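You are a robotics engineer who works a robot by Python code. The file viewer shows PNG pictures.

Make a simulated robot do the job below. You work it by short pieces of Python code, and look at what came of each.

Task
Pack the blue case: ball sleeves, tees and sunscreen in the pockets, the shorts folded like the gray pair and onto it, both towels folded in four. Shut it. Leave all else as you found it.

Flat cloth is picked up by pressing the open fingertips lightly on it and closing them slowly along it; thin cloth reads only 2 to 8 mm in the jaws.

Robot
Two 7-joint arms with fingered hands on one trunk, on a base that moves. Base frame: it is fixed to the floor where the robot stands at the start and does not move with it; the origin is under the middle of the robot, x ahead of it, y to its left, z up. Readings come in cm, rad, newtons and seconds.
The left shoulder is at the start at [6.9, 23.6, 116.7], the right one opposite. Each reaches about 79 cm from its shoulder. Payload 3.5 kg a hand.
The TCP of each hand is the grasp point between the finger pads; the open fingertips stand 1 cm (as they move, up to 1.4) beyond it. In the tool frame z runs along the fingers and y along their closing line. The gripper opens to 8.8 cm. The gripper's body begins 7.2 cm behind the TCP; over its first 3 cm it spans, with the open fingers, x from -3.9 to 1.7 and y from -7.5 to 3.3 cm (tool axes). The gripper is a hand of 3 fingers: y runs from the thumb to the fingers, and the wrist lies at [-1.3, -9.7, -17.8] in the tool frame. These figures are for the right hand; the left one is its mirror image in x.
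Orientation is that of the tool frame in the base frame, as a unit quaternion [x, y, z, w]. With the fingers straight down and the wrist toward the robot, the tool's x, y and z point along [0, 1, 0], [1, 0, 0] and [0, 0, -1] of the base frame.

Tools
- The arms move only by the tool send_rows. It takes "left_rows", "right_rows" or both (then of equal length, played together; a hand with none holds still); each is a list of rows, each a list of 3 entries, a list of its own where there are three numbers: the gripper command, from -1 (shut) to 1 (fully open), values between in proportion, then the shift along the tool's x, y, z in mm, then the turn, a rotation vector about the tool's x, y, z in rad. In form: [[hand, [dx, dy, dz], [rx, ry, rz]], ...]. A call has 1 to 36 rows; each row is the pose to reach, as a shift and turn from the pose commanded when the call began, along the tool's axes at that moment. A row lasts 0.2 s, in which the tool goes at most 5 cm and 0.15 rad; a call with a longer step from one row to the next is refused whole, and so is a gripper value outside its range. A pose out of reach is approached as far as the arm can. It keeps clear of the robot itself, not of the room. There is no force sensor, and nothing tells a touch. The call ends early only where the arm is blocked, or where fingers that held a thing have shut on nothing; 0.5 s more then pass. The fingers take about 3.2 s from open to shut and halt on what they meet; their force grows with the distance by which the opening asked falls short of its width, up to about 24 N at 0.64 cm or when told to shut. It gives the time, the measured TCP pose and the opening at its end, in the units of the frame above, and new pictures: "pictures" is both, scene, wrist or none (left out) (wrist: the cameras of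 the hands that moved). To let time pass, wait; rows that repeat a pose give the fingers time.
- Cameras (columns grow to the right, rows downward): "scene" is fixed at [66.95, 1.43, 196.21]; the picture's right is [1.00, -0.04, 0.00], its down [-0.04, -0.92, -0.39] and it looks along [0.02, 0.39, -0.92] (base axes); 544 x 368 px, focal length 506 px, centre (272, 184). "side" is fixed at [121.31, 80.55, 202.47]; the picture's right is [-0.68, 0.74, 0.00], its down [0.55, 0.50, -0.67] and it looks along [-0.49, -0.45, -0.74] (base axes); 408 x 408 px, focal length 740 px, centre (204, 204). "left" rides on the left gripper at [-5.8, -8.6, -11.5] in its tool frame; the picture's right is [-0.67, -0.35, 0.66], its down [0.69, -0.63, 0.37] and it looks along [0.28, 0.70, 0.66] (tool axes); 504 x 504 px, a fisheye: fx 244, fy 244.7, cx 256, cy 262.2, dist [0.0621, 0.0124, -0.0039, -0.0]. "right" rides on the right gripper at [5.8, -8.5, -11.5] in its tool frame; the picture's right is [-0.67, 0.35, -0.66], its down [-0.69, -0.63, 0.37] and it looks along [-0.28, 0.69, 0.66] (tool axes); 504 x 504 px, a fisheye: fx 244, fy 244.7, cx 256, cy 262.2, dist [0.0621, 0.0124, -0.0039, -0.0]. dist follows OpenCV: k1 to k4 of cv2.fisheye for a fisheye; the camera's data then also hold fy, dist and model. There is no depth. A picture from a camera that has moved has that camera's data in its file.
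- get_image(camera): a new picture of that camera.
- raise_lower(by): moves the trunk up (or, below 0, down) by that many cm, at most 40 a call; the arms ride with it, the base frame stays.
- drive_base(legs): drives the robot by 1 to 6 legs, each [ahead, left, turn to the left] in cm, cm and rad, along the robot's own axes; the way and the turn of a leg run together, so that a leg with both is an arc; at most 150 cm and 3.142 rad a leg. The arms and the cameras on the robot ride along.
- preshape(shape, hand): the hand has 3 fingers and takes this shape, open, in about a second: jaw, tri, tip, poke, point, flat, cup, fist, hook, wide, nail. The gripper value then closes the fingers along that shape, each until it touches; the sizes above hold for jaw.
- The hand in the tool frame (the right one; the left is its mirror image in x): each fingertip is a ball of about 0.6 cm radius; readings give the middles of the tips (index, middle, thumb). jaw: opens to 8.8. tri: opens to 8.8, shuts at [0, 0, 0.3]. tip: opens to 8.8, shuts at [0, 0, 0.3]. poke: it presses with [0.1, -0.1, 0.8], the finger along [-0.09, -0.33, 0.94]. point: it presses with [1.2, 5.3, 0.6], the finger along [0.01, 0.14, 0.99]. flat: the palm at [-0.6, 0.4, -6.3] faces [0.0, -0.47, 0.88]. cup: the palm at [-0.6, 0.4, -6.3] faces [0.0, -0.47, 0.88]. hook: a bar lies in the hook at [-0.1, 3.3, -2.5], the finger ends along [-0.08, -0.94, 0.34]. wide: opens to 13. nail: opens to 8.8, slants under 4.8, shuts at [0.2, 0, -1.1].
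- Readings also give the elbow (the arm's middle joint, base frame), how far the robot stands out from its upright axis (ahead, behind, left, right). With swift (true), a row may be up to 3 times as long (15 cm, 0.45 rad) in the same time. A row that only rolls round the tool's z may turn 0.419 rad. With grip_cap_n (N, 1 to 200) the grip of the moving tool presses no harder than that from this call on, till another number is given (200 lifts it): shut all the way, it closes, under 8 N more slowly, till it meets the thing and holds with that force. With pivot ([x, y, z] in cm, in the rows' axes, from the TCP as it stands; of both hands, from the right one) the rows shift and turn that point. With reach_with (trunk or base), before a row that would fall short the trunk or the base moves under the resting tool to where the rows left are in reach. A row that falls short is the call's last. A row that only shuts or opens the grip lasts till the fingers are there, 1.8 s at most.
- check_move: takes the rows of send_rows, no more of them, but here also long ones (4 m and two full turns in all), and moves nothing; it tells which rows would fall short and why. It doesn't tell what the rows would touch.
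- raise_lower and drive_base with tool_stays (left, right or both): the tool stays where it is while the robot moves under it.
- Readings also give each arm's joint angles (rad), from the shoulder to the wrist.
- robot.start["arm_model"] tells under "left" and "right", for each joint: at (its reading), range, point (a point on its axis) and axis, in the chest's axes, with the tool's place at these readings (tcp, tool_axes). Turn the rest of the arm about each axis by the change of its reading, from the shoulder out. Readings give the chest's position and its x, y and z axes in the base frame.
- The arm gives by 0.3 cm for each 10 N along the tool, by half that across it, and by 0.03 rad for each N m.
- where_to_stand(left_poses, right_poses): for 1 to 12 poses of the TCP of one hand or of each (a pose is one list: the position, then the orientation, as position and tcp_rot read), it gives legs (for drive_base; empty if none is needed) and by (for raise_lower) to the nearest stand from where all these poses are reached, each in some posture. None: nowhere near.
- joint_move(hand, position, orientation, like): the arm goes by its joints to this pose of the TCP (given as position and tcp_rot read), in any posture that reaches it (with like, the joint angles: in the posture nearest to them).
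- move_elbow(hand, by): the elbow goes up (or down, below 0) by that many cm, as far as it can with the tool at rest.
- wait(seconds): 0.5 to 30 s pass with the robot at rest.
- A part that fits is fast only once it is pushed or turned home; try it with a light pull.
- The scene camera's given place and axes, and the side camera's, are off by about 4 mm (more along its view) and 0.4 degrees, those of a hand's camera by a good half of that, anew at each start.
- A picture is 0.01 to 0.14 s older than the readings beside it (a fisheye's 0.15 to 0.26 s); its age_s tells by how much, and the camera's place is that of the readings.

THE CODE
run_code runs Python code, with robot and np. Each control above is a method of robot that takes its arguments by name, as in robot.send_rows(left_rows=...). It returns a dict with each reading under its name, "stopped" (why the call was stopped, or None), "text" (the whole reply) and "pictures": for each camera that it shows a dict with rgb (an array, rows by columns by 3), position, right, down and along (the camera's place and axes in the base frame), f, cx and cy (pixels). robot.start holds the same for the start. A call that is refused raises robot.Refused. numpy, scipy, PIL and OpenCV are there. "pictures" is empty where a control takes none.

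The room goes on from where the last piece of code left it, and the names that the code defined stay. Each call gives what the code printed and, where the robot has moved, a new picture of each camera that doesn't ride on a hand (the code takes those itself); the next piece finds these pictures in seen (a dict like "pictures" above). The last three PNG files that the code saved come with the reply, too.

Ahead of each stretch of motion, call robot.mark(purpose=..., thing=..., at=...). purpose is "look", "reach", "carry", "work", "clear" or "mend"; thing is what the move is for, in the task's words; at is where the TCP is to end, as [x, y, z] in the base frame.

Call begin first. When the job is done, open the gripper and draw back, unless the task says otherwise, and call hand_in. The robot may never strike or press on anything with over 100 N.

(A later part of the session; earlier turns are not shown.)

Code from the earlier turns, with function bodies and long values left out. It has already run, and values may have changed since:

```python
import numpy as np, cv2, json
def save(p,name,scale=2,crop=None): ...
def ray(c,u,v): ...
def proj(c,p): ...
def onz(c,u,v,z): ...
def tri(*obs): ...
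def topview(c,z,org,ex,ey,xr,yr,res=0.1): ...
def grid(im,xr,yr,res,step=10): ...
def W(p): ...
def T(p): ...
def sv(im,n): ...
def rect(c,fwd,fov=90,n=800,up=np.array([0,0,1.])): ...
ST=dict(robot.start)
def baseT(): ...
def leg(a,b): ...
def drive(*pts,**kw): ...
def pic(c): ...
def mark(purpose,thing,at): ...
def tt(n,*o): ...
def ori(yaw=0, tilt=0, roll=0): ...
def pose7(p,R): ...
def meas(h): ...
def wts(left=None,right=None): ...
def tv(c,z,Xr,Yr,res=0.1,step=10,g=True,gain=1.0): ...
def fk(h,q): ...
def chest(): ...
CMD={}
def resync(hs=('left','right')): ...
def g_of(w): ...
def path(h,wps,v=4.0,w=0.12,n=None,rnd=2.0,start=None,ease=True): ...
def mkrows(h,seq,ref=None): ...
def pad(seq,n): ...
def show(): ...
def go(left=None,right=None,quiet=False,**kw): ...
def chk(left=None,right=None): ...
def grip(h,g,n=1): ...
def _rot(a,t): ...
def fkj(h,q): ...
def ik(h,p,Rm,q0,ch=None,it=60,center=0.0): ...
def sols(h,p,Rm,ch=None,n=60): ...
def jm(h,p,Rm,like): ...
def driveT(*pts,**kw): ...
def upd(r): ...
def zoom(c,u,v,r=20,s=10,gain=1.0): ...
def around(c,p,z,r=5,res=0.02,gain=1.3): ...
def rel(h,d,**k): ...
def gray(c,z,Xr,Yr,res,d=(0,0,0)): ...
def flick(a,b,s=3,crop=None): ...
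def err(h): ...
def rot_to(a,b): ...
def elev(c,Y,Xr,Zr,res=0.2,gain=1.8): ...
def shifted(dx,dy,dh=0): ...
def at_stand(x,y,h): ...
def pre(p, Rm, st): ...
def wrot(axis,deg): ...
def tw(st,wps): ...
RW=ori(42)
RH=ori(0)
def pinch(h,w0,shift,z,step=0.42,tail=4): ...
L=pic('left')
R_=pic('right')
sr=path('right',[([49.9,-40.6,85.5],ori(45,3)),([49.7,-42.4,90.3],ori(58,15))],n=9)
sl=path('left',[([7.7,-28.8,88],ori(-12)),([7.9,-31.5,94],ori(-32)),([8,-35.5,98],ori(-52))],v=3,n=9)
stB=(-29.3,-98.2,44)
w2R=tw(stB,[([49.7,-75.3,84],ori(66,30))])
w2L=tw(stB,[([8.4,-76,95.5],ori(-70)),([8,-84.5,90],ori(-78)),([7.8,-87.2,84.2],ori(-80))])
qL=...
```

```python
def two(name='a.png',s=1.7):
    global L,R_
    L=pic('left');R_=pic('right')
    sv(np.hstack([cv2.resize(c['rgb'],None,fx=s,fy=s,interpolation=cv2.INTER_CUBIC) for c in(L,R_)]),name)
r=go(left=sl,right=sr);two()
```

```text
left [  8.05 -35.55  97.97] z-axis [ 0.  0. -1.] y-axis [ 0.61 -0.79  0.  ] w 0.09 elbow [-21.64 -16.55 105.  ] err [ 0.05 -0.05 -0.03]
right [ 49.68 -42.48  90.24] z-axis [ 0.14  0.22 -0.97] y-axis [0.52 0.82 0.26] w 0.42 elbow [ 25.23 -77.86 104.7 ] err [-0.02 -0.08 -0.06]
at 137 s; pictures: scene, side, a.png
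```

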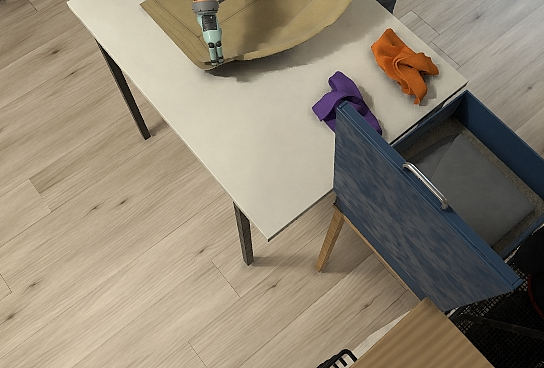

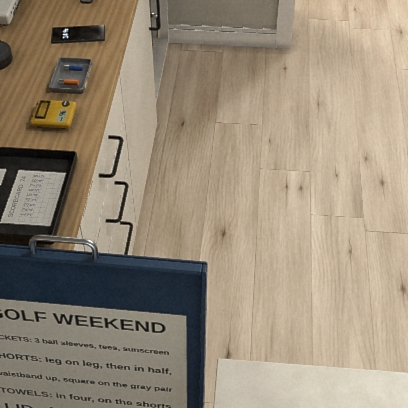

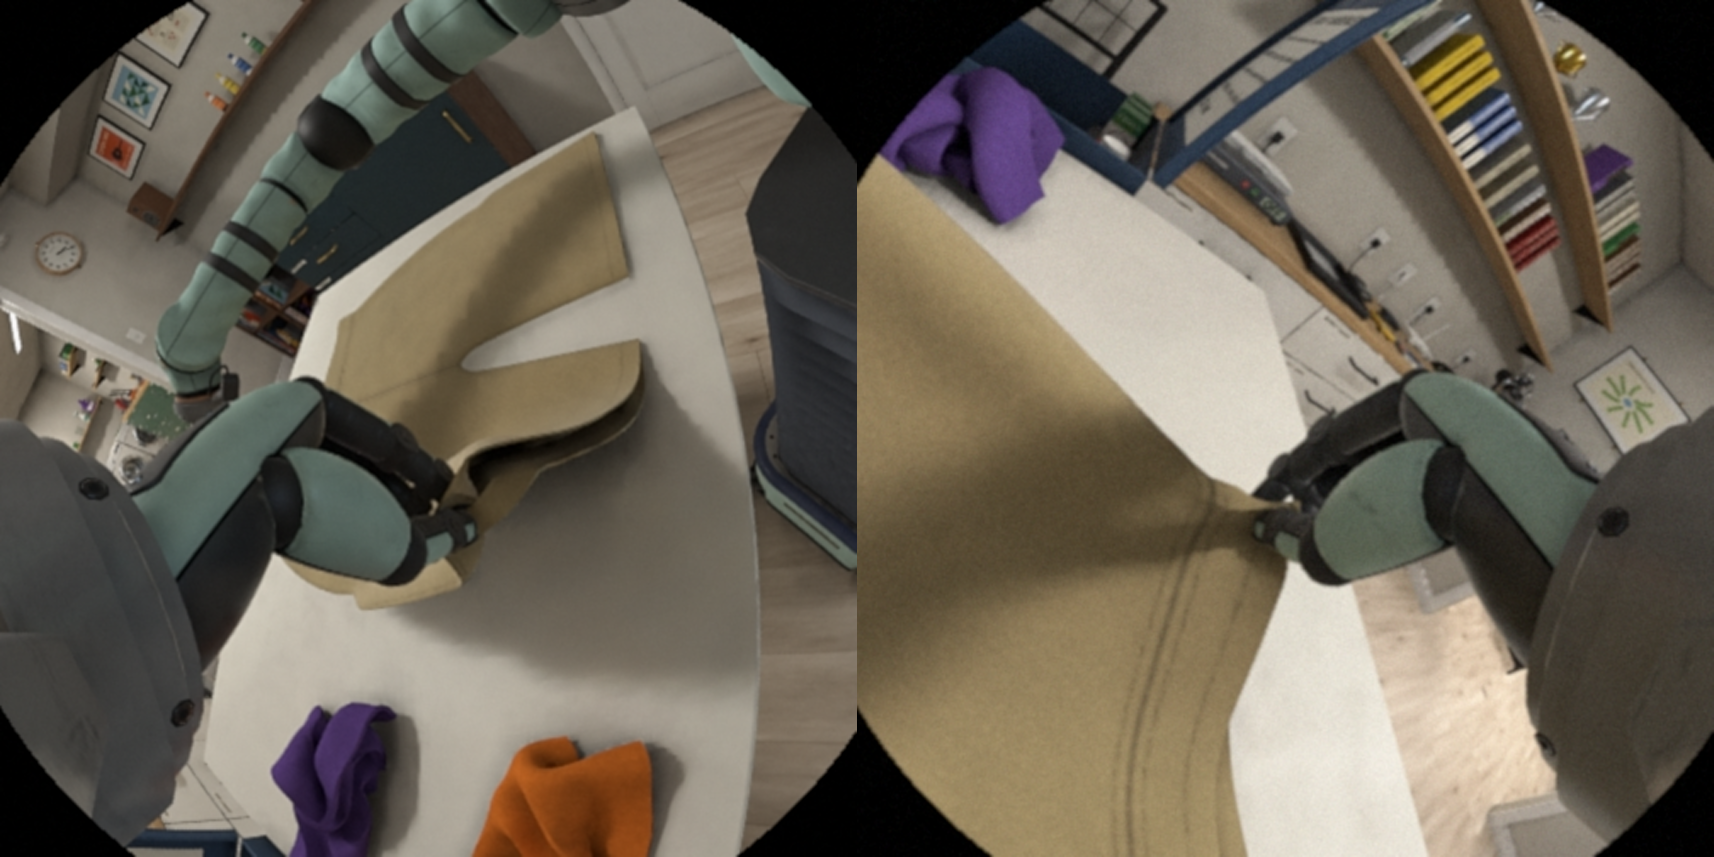

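```python
print(ST['left_fingertips'],ST['right_fingertips'])
sv(np.hstack([zoom(L,280,295,60,7,1.3),zoom(R_,240,305,60,7)]),'a.png')
sv(tv(L,82.0,(-3,57),(-93,-20),0.085,5),'b.png')
```

```text
[[-0.56, 0.93, 0.4], [0.94, 0.34, 0.16], [-0.34, -0.2, 0.18]] [[0.68, 0.73, 0.28], [-0.86, 0.37, 0.16], [0.09, -0.2, -0.05]]
at 137 s; pictures: a.png, b.png
```

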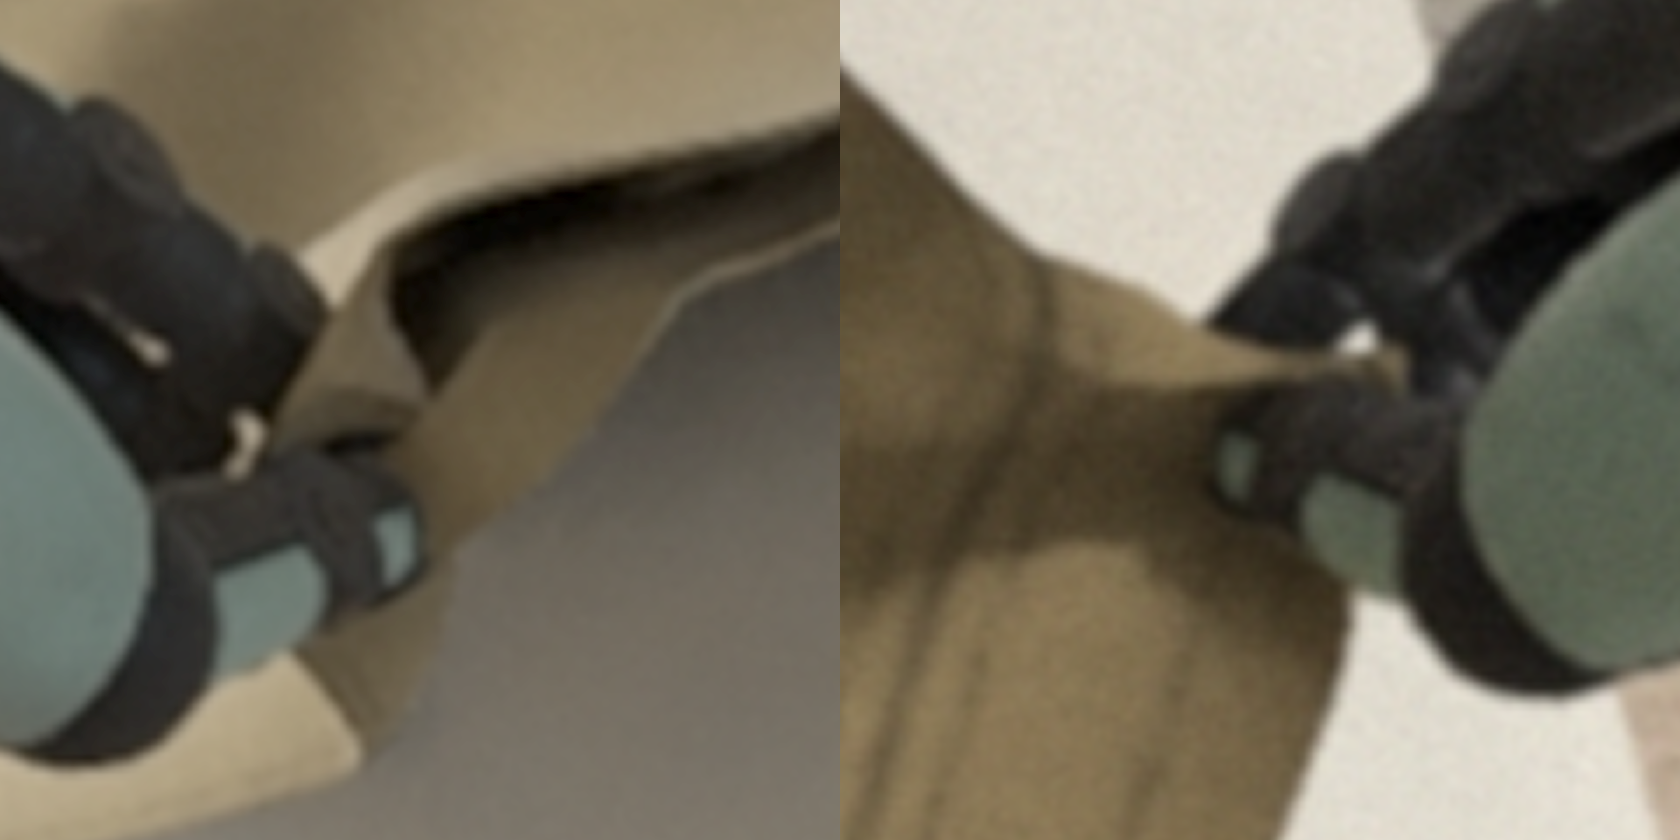

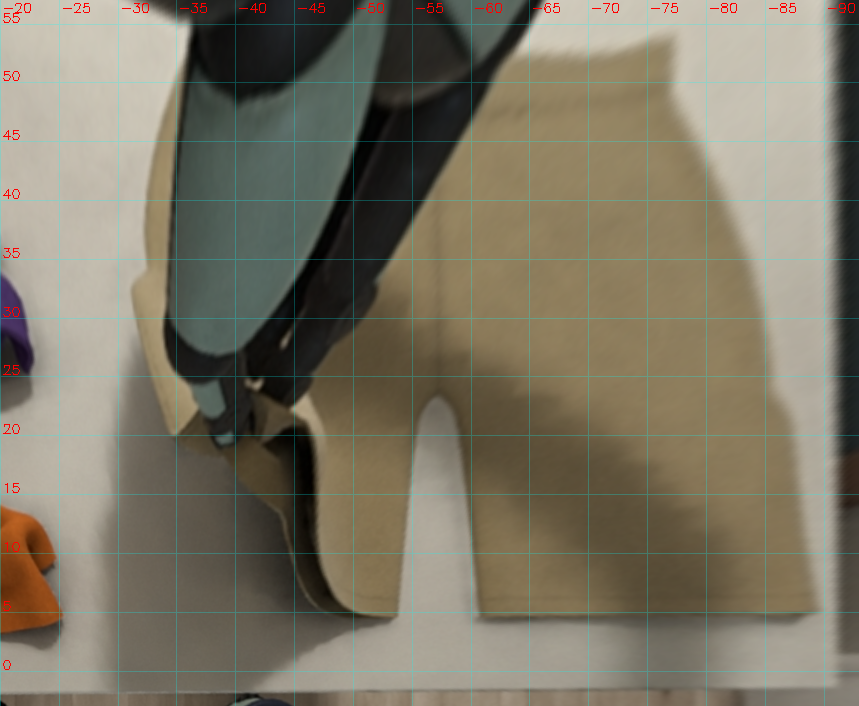

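```python
r=driveT(stB);show();two()
sv(tv(L,82.0,(-3,57),(-95,-45),0.085,5),'b.png')
```

```text
base [-29.66 -98.39] 44.0
left [  7.87 -67.2   98.02] z-axis [ 0.  0. -1.] y-axis [ 0.61 -0.79  0.  ] w 0.09 elbow [-21.74 -48.11 105.  ] err [0. 0. 0.]
right [ 49.51 -74.02  90.31] z-axis [ 0.14  0.22 -0.97] y-axis [0.52 0.82 0.26] w 0.42 elbow [  25.04 -109.36  104.7 ] err [0. 0. 0.]
at 140 s; pictures: scene, side, a.png, b.png
```

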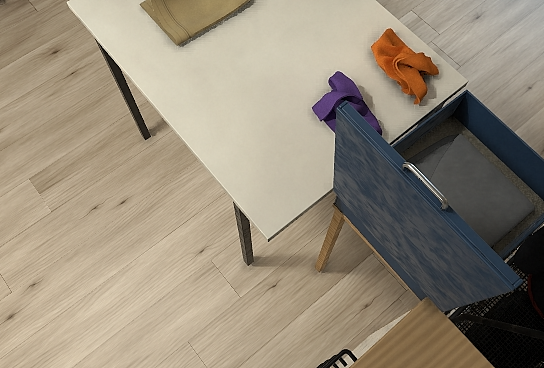

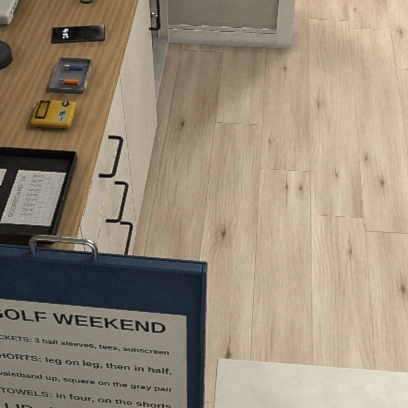

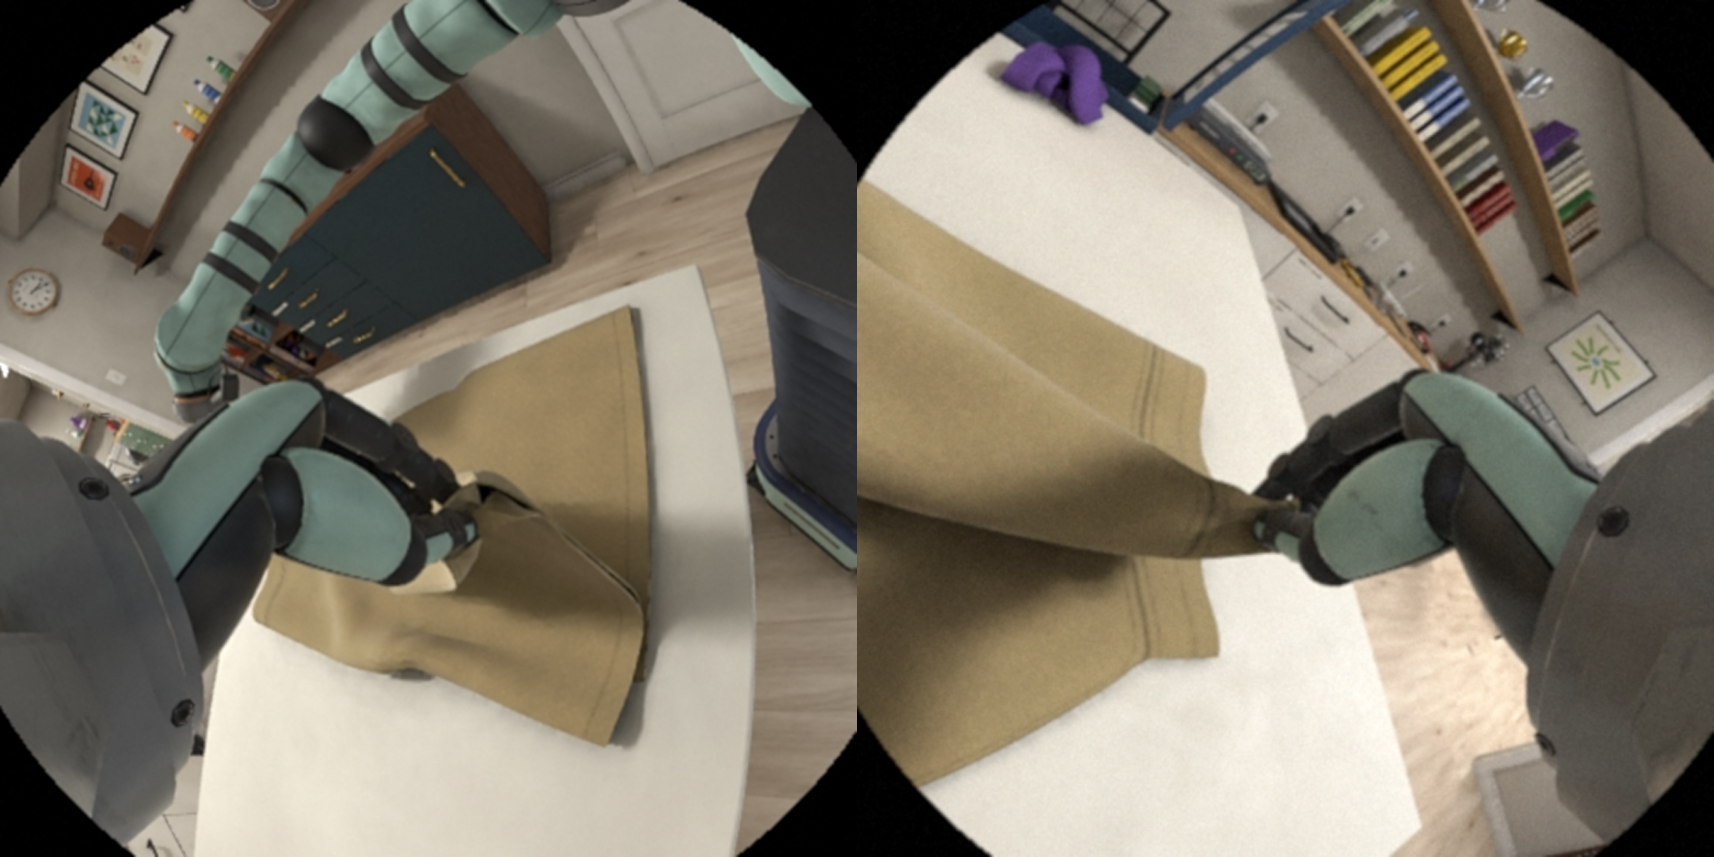

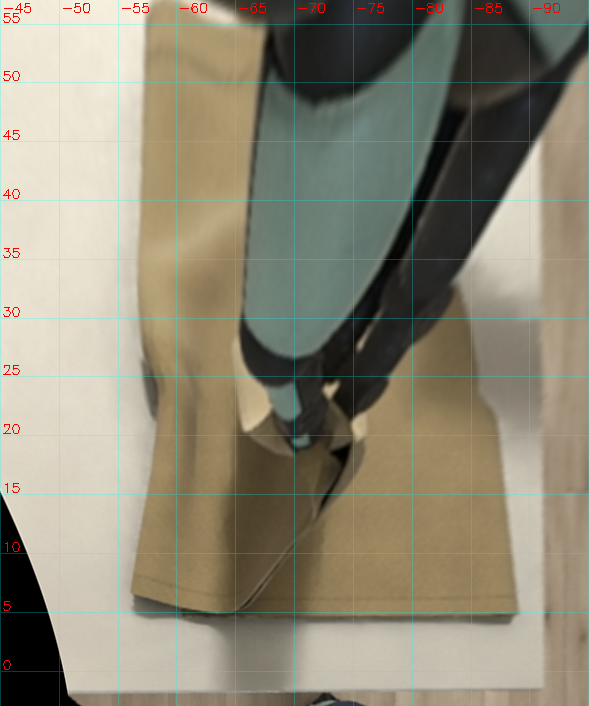

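```python
sr=path('right',[([49.7,-75.0,88.5],ori(62,22)),([49.7,-75.5,85.0],ori(66,30))],n=10)
sl=path('left',[([8.0,-76,95.5],ori(-66)),([7.4,-84,90],ori(-76)),([7.0,-86.7,85.5],ori(-80))],n=10)
chk(left=sl,right=sr)
r=go(left=sl,right=sr);two()
sv(np.hstack([tv(L,83.0,(-3,57),(-95,-50),0.075,5),tv(R_,83.0,(-3,57),(-95,-50),0.075,5)]),'b.png')
sv(np.hstack([zoom(L,290,295,80,5,1.2),zoom(R_,240,305,80,5)]),'c.png')
```

```text
every row is in reach
left fingertips at the last pose, as now bent (base frame): [[64.2, 142.4, 85.1], [63.6, 140.9, 85.3], [64.8, 141.5, 85.4]]
right fingertips at the last pose, as now bent (base frame): [[38.1, 106.1, 85.1], [36.6, 105.9, 85.1], [37.3, 106.8, 84.9]]
left [  7.08 -86.61  85.47] z-axis [ 0.  0. -1.] y-axis [ 0.17 -0.98 -0.  ] w 0.09 elbow [-13.82 -57.52  96.8 ] err [ 0.08  0.09 -0.03]
right [ 49.71 -75.43  84.96] z-axis [ 0.2   0.46 -0.87] y-axis [0.35 0.79 0.5 ] w 0.42 elbow [  23.8  -112.82   97.9 ] err [ 0.01  0.07 -0.04]
at 143 s; pictures: scene, side, a.png, b.png, c.png
```

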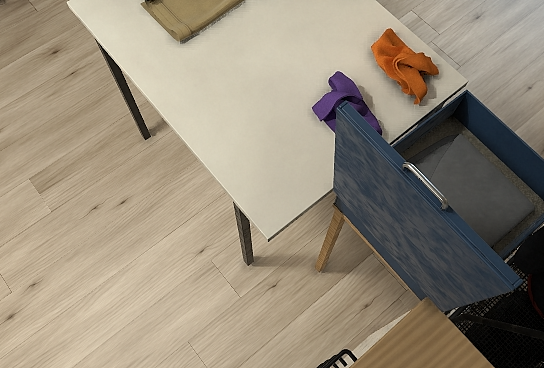

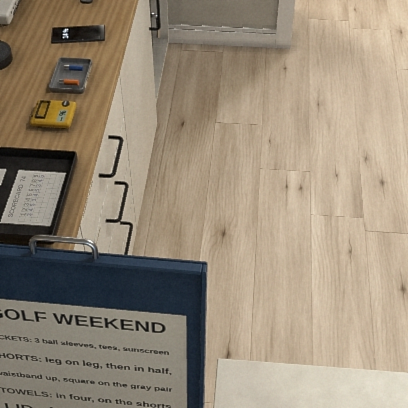

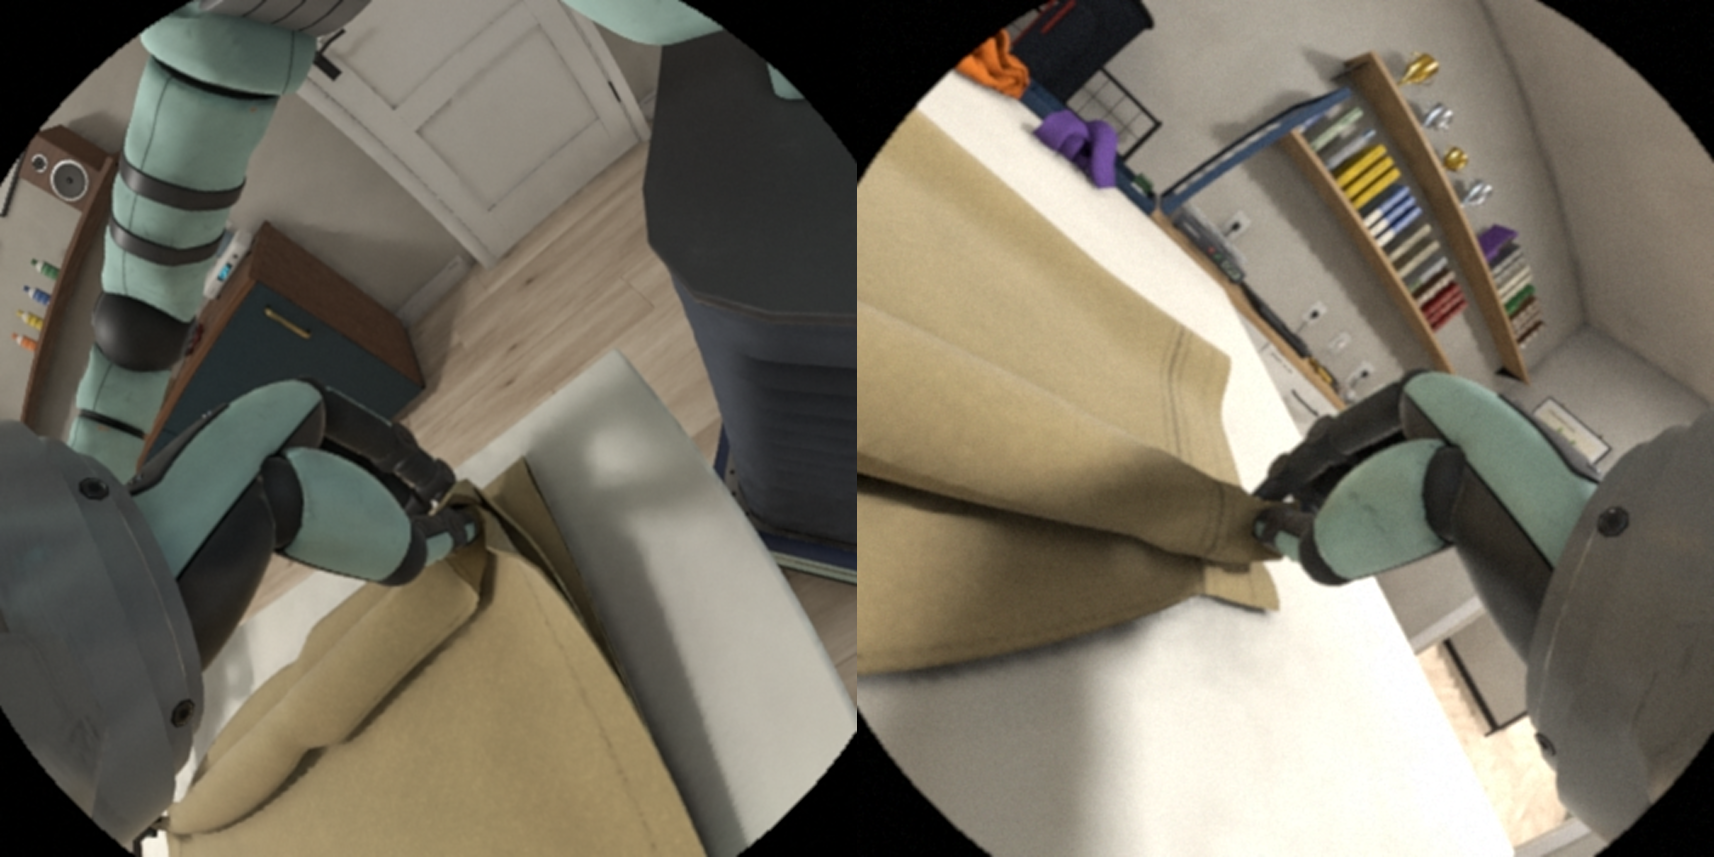

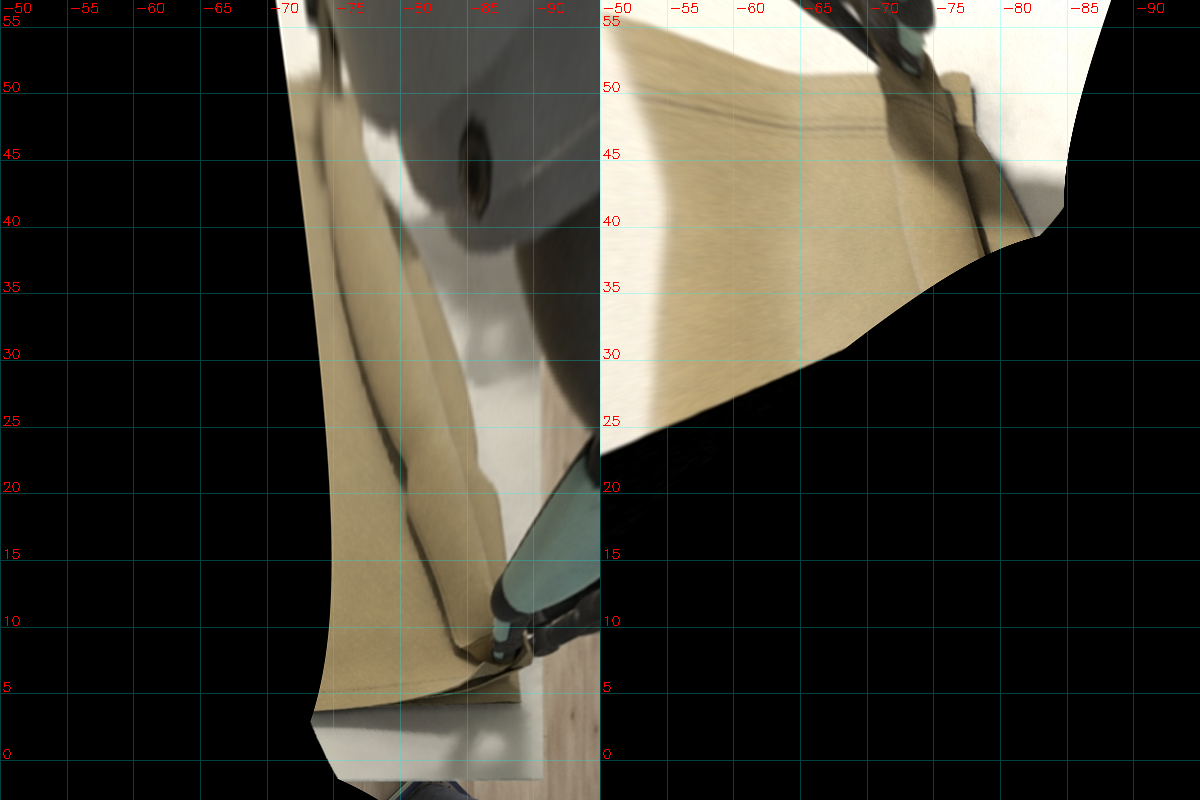

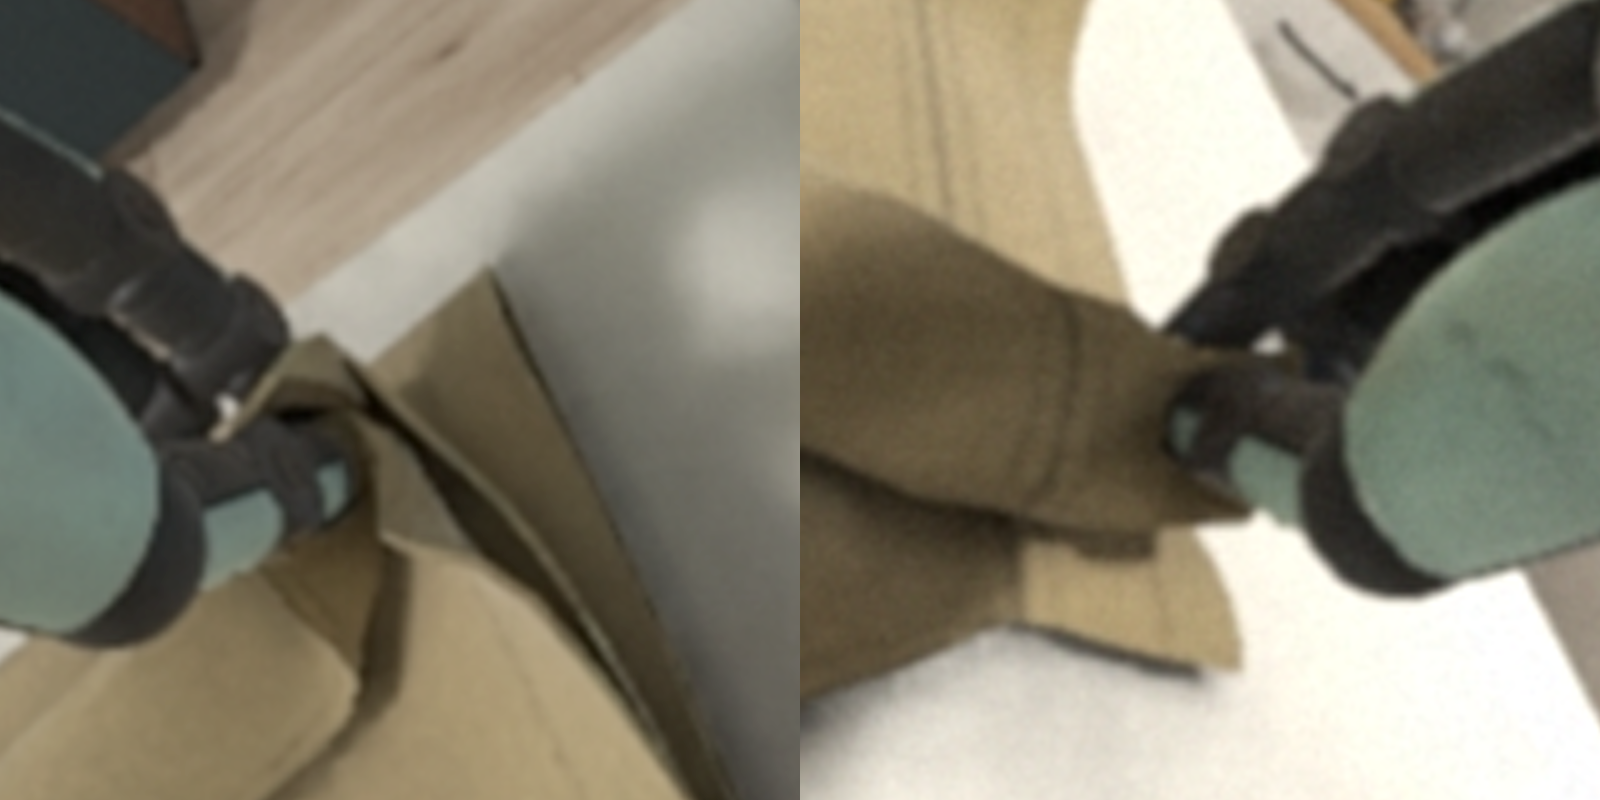

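```python
sr=path('right',[([49.8,-75.9,84.2],)],n=3)
sl=path('left',[([6.2,-87.2,84.3],ori(-88))],n=3)
r=go(left=sl,right=sr,quiet=True)
mark('clear','shorts',[6,-84,96])
r=go(left=grip('left',g_of(3.0),2),right=grip('right',g_of(3.0),2),quiet=True)
sr=path('right',[([50.8,-77.5,87],None,g_of(3.5),2),([47,-79,97],ori(50,15),g_of(4))],v=3)
sl=path('left',[([5.0,-87.2,87.5],None,g_of(3.5),2),([9,-80,97],ori(-70),g_of(4))],v=3)
r=go(left=sl,right=sr);two()
sv(np.hstack([tv(L,82.8,(-3,57),(-95,-50),0.075,5),tv(R_,82.8,(-3,57),(-95,-50),0.075,5)]),'b.png')
```

```text
left [  9.02 -79.88  97.02] z-axis [-0.01 -0.   -1.  ] y-axis [ 0.34 -0.94  0.  ] w 3.96 elbow [-14.72 -54.07 104.9 ] err [0.02 0.12 0.02]
right [ 47.01 -78.91  97.03] z-axis [ 0.17  0.2  -0.97] y-axis [0.62 0.74 0.26] w 3.87 elbow [  23.91 -115.16  109.  ] err [0.01 0.09 0.03]
at 147 s; pictures: scene, side, a.png, b.png
```

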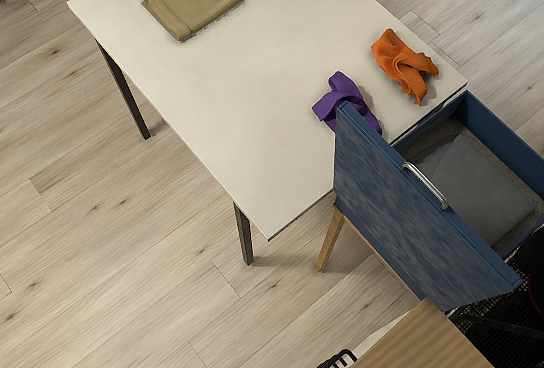

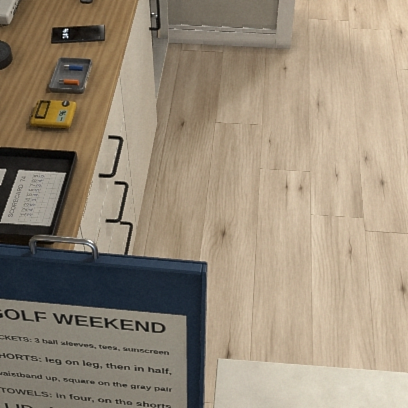

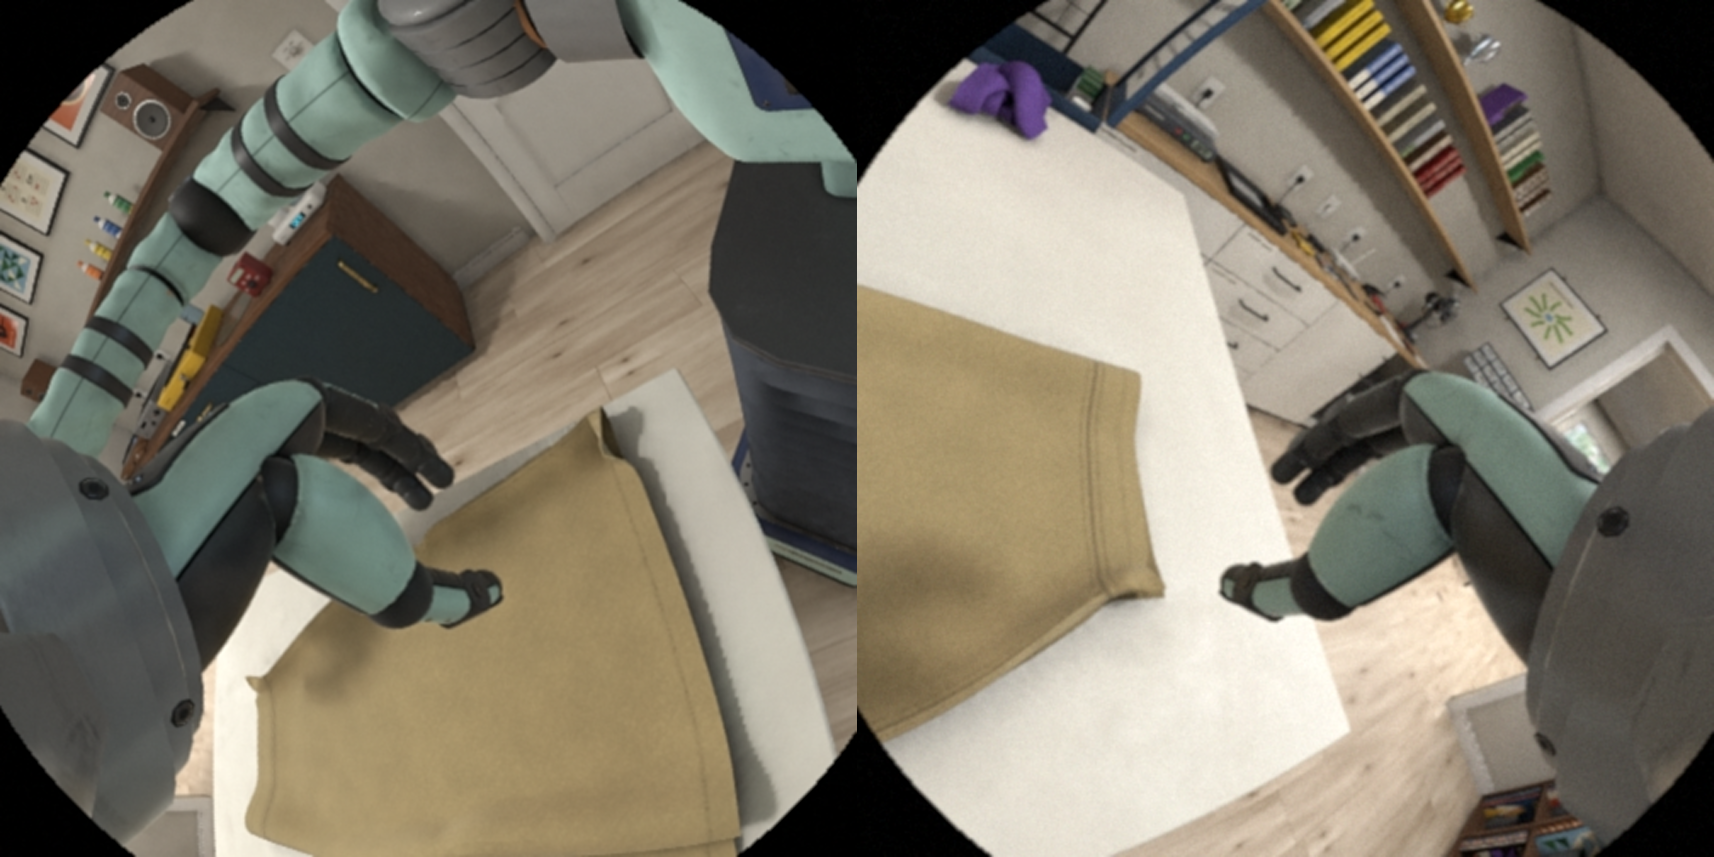

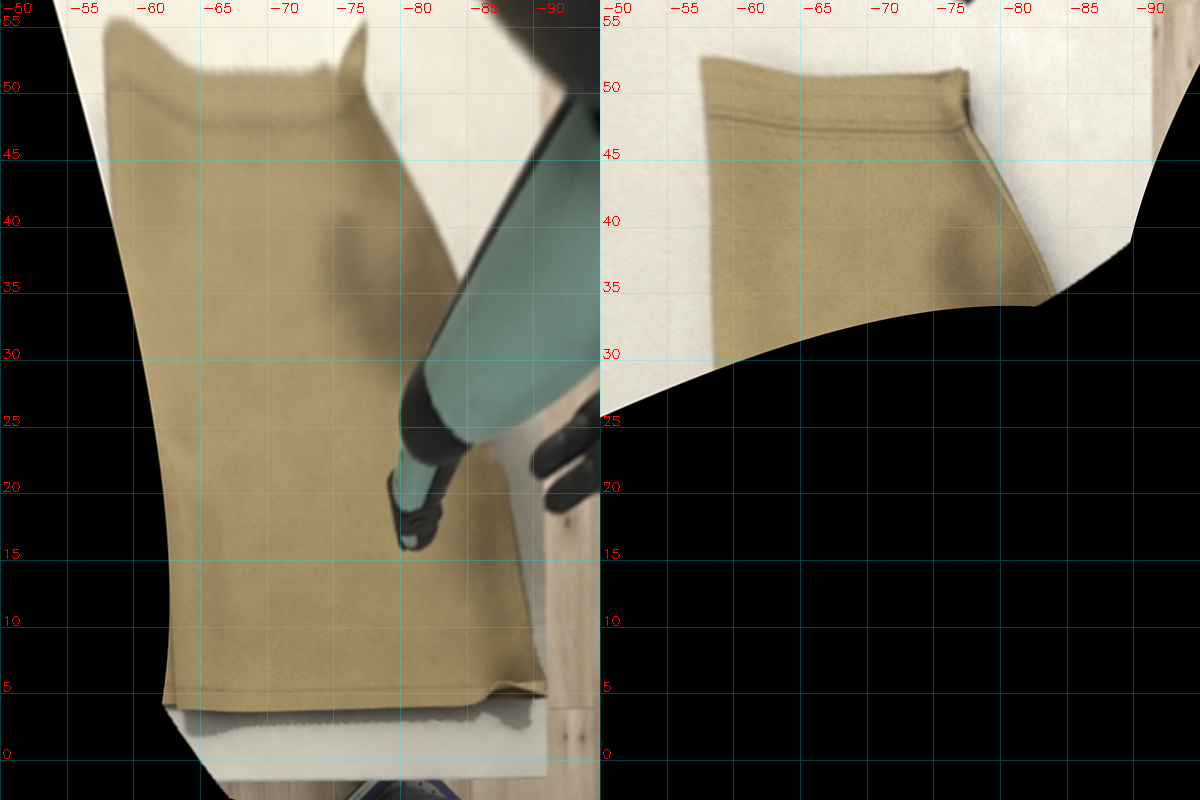

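```python
stC=(-29,-100,22);stD=(-30,-17,22)
def sim(h,st,wps,q=None):
    ch=at_stand(*st);q=ST[h+'_joint angles'] if q is None else q
    for w in wps:
        q,e,pts=ik(h,w[0],w[1],q,ch,center=0.05);print(h[0],np.array(w[0]),q,round(e,2),'elbow',pts[3])
    return q
q=sim('left',stC,[([27,-61,94],ori(0)),([27,-61,83.5],ori(0)),([24,-61,100],ori(0)),([20,-56,113],ori(10,10))])
sim('left',stD,[([20,27,113],ori(10,10)),([32,33,102],ori(10,10)),([20,33,90],ori(10)),([8,33,79],ori(10,-10))],q)
q=sim('right',stC,[([27,-85,94],ori(90,15)),([27,-85,83],ori(90,15)),([24,-85,102],ori(90,15)),([20,-80,116],ori(85,15))])
q=sim('right',stD,[([20,3,116],ori(85,15)),([32,9.5,105],ori(85,10)),([20,9.5,92],ori(85,5)),([7,9.5,80],ori(85,0))],q)
```

```text
l [ 27 -61  94] [ 1.59  0.99 -0.97  1.49  1.66 -1.42  0.89] 0.0 elbow [ -9.08 -50.01 105.89]
l [ 27.  -61.   83.5] [ 1.41  0.93 -1.01  1.5   1.44 -1.22  0.86] 0.0 elbow [ -9.73 -50.05 100.44]
l [ 24 -61 100] [ 1.68  1.08 -0.94  1.58  1.81 -1.55  0.96] 0.0 elbow [-10.87 -49.01 109.02]
l [ 20 -56 113] [ 1.84  1.28 -0.87  1.62  1.89 -1.67  1.09] 0.0 elbow [-15.7  -47.67 114.38]
l [ 20  27 113] [ 1.85  1.25 -0.87  1.58  1.87 -1.66  1.07] 0.0 elbow [-15.83  34.96 114.36]
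l [ 32  33 102] [ 1.71  0.91 -0.86  1.01  1.58 -1.33  0.62] 0.0 elbow [ -7.74  30.96 108.3 ]
l [20 33 90] [ 1.36  1.23 -0.87  1.59  1.61 -1.32  0.85] 0.0 elbow [-17.9   37.11 104.15]
l [ 8 33 79] [ 1.04  1.44 -0.9   1.88  1.55 -1.16  0.89] 0.0 elbow [-26.28  38.83 103.25]
r [ 27 -85  94] [ 1.49  1.07 -0.96  1.74  2.02 -0.99 -0.01] 0.0 elbow [  19.76 -126.03  104.13]
r [ 27 -85  83] [ 1.28  0.99 -0.99  1.71  1.84 -0.82 -0.15] 0.0 elbow [  18.86 -126.11   97.97]
r [ 24 -85 102] [ 1.64  1.11 -0.91  1.8   2.11 -1.12  0.19] 0.0 elbow [  19.7  -125.87  108.25]
r [ 20 -80 116] [ 2.03  0.96 -0.93  1.61  2.19 -1.35  0.53] 0.0 elbow [  18.92 -119.13  116.74]
r [ 20   3 116] [ 2.    0.94 -0.89  1.57  2.19 -1.39  0.51] 0.0 elbow [ 18.19 -35.68 116.03]
r [ 32.    9.5 105. ] [ 1.88  0.58 -0.88  0.94  2.08 -1.41  0.06] 0.0 elbow [ 18.35 -26.02 110.15]
r [20.   9.5 92. ] [ 1.67  0.67 -1.07  1.6   1.71 -1.19  0.52] 0.0 elbow [ 19.55 -30.11 104.21]
r [ 7.   9.5 80. ] [ 1.56  0.51 -1.3   1.87  1.29 -1.21  1.01] 0.0 elbow [ 18.11 -26.91  98.75]
at 147 s; pictures: none, as the robot has not moved
```

```python
mark('reach','shorts',[27,-61,84])
pl,Rl=pre([27,-61,93],ori(0),stC);pr,Rr=pre([27,-85,94],ori(90,18),stC);print(pl,pr)
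sl=path('left',[(pl,Rl,g_of(6.5))],v=4.5);sr=path('right',[(pr,Rr,g_of(4.5))],v=3.5)
chk(left=sl,right=sr)
r=go(left=sl,right=sr,quiet=True)
r=driveT(stC);show();two()
sv(np.hstack([tv(L,82.8,(15,40),(-93,-53),0.045,2),tv(R_,82.8,(15,40),(-93,-53),0.045,2)]),'b.png')
print(T(L['position']),T(R_['position']))
```

```text
[  7.69 -41.26  93.  ] [ 16.66 -63.52  94.  ]
every row is in reach
left fingertips at the last pose, as now bent (base frame): [[89.7, 102.8, 92.6], [90.9, 102.1, 92.6], [92.9, 107.0, 92.7]]
right fingertips at the last pose, as now bent (base frame): [[73.2, 116.3, 94.4], [72.5, 115.0, 94.4], [68.6, 118.4, 92.8]]
base [ -29.04 -100.04] 21.8
left [ 27.19 -61.12  92.93] z-axis [-0. -0. -1.] y-axis [ 1. -0. -0.] w 6.38 elbow [ -9.23 -49.83 105.2 ] err [0. 0. 0.]
right [ 27.08 -85.17  93.91] z-axis [ 0.    0.31 -0.95] y-axis [0.   0.95 0.31] w 4.33 elbow [  19.04 -127.03  103.8 ] err [0. 0. 0.]
[ 18.6  -66.95 104.49] [ 21.21 -96.77 102.22]
at 153 s; pictures: scene, side, a.png, b.png
```

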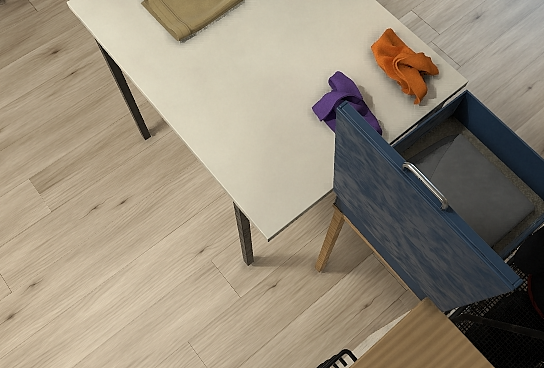

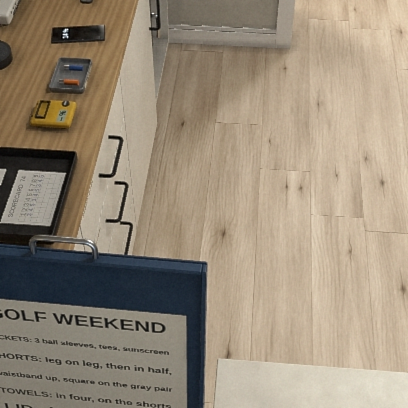

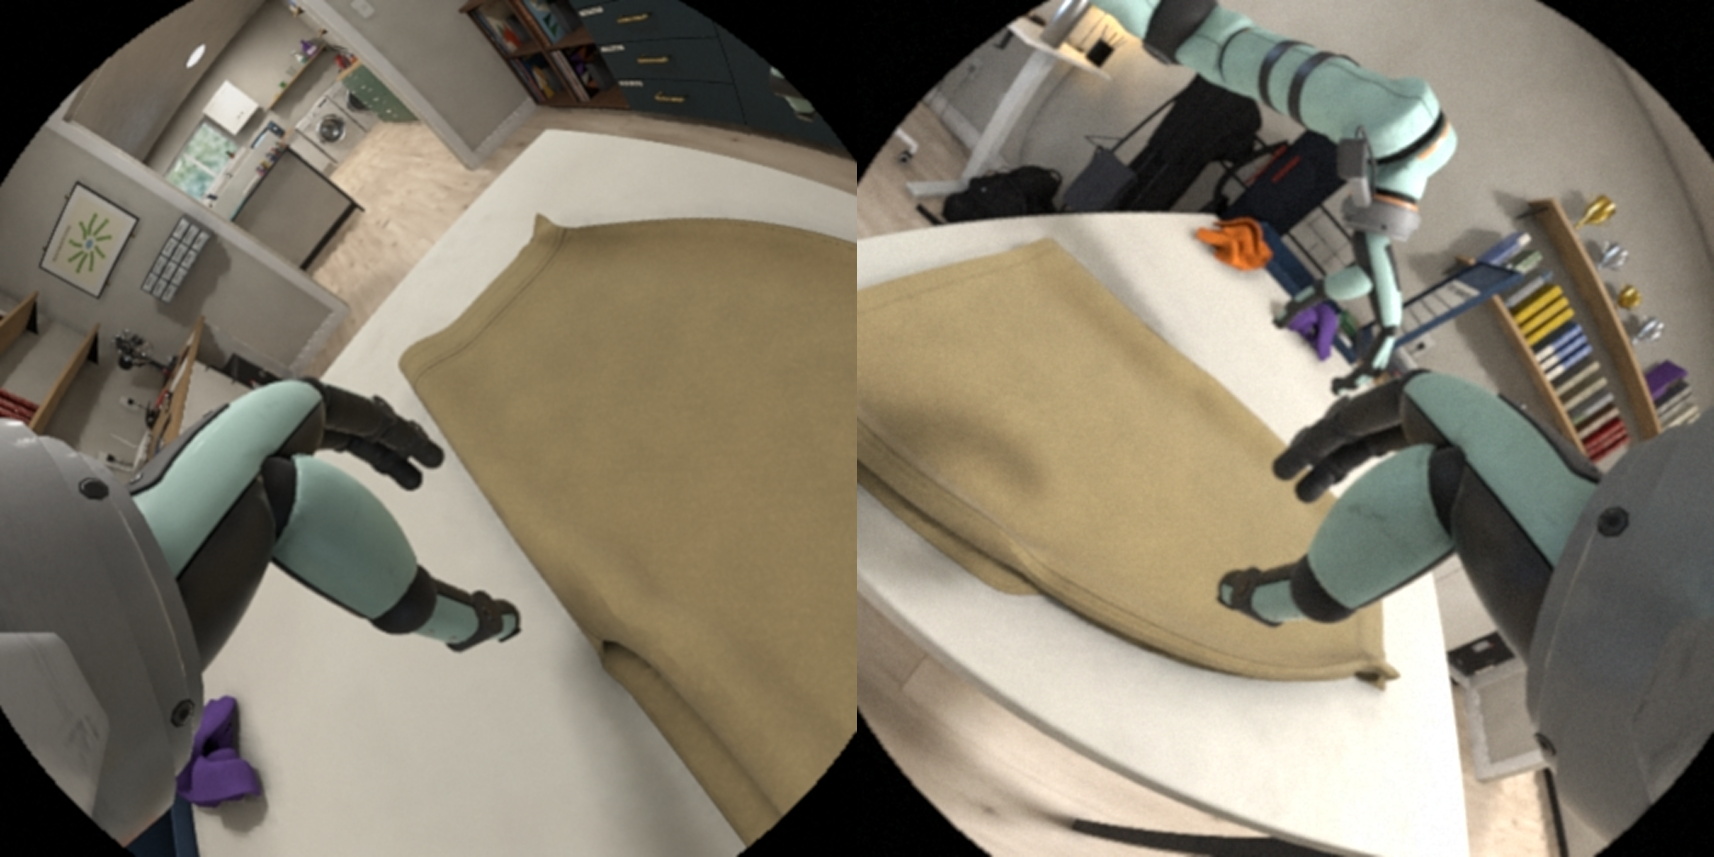

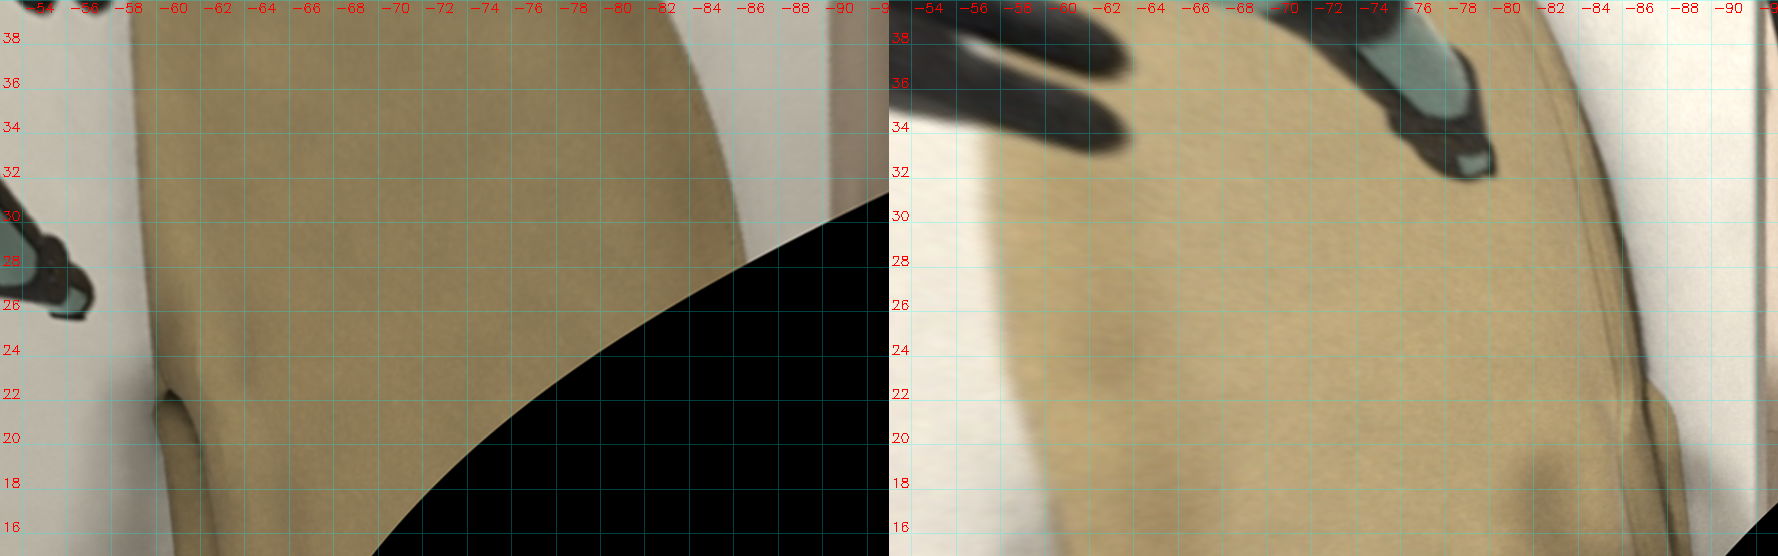

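```python
def scoop_pose(thumb,yaw,tilt,w):
    # TCP pose for a given thumb ball centre
    Rm=ori(yaw,tilt);return np.array(thumb,float)-Rm@[0,-(w/2+0.6),0.3],Rm
pr,Rr=scoop_pose([26.8,-87.7,82.05],90,18,4.35);print(pr)
sr=path('right',[(pr+[0,0,2.2],Rr,g_of(4.45)),(pr+[0,0,0.6],None,None,1.2),(pr,None,None,0.35)],v=3,rnd=0.3)
pl=np.array([26.8,-61.7,83.5])
sl=path('left',[(pl+[0,0,2.5],ori(0),g_of(5.6)),(pl+[0,0,0.8],None,None,1.2),(pl,None,None,0.4)],v=3,rnd=0.3)
r=go(left=sl,right=sr)
print(ST['left_fingertips'],ST['right_fingertips'])
L=pic('left');R_=pic('right')
sv(np.hstack([zoom(L,290,320,80,5),zoom(R_,215,320,80,5)]),'a.png')
```

```text
[ 26.8  -85.15  83.19]
left [ 26.64 -61.7   83.56] z-axis [-0. -0. -1.] y-axis [ 1. -0. -0.] w 5.7 elbow [-10.01 -49.86 100.2 ] err [-0.16 -0.    0.06]
right [ 26.78 -85.23  83.73] z-axis [ 0.    0.3  -0.95] y-axis [0.   0.95 0.3 ] w 4.29 elbow [  18.18 -127.     98.1 ] err [-0.02 -0.08  0.54]
[[-0.51, 3.38, 0.44], [0.89, 3.39, 0.33], [0.02, -3.35, 0.3]] [[0.47, 2.81, 0.28], [-1.05, 2.85, 0.29], [0.07, -2.69, 0.2]]
at 155 s; pictures: scene, side, a.png
```

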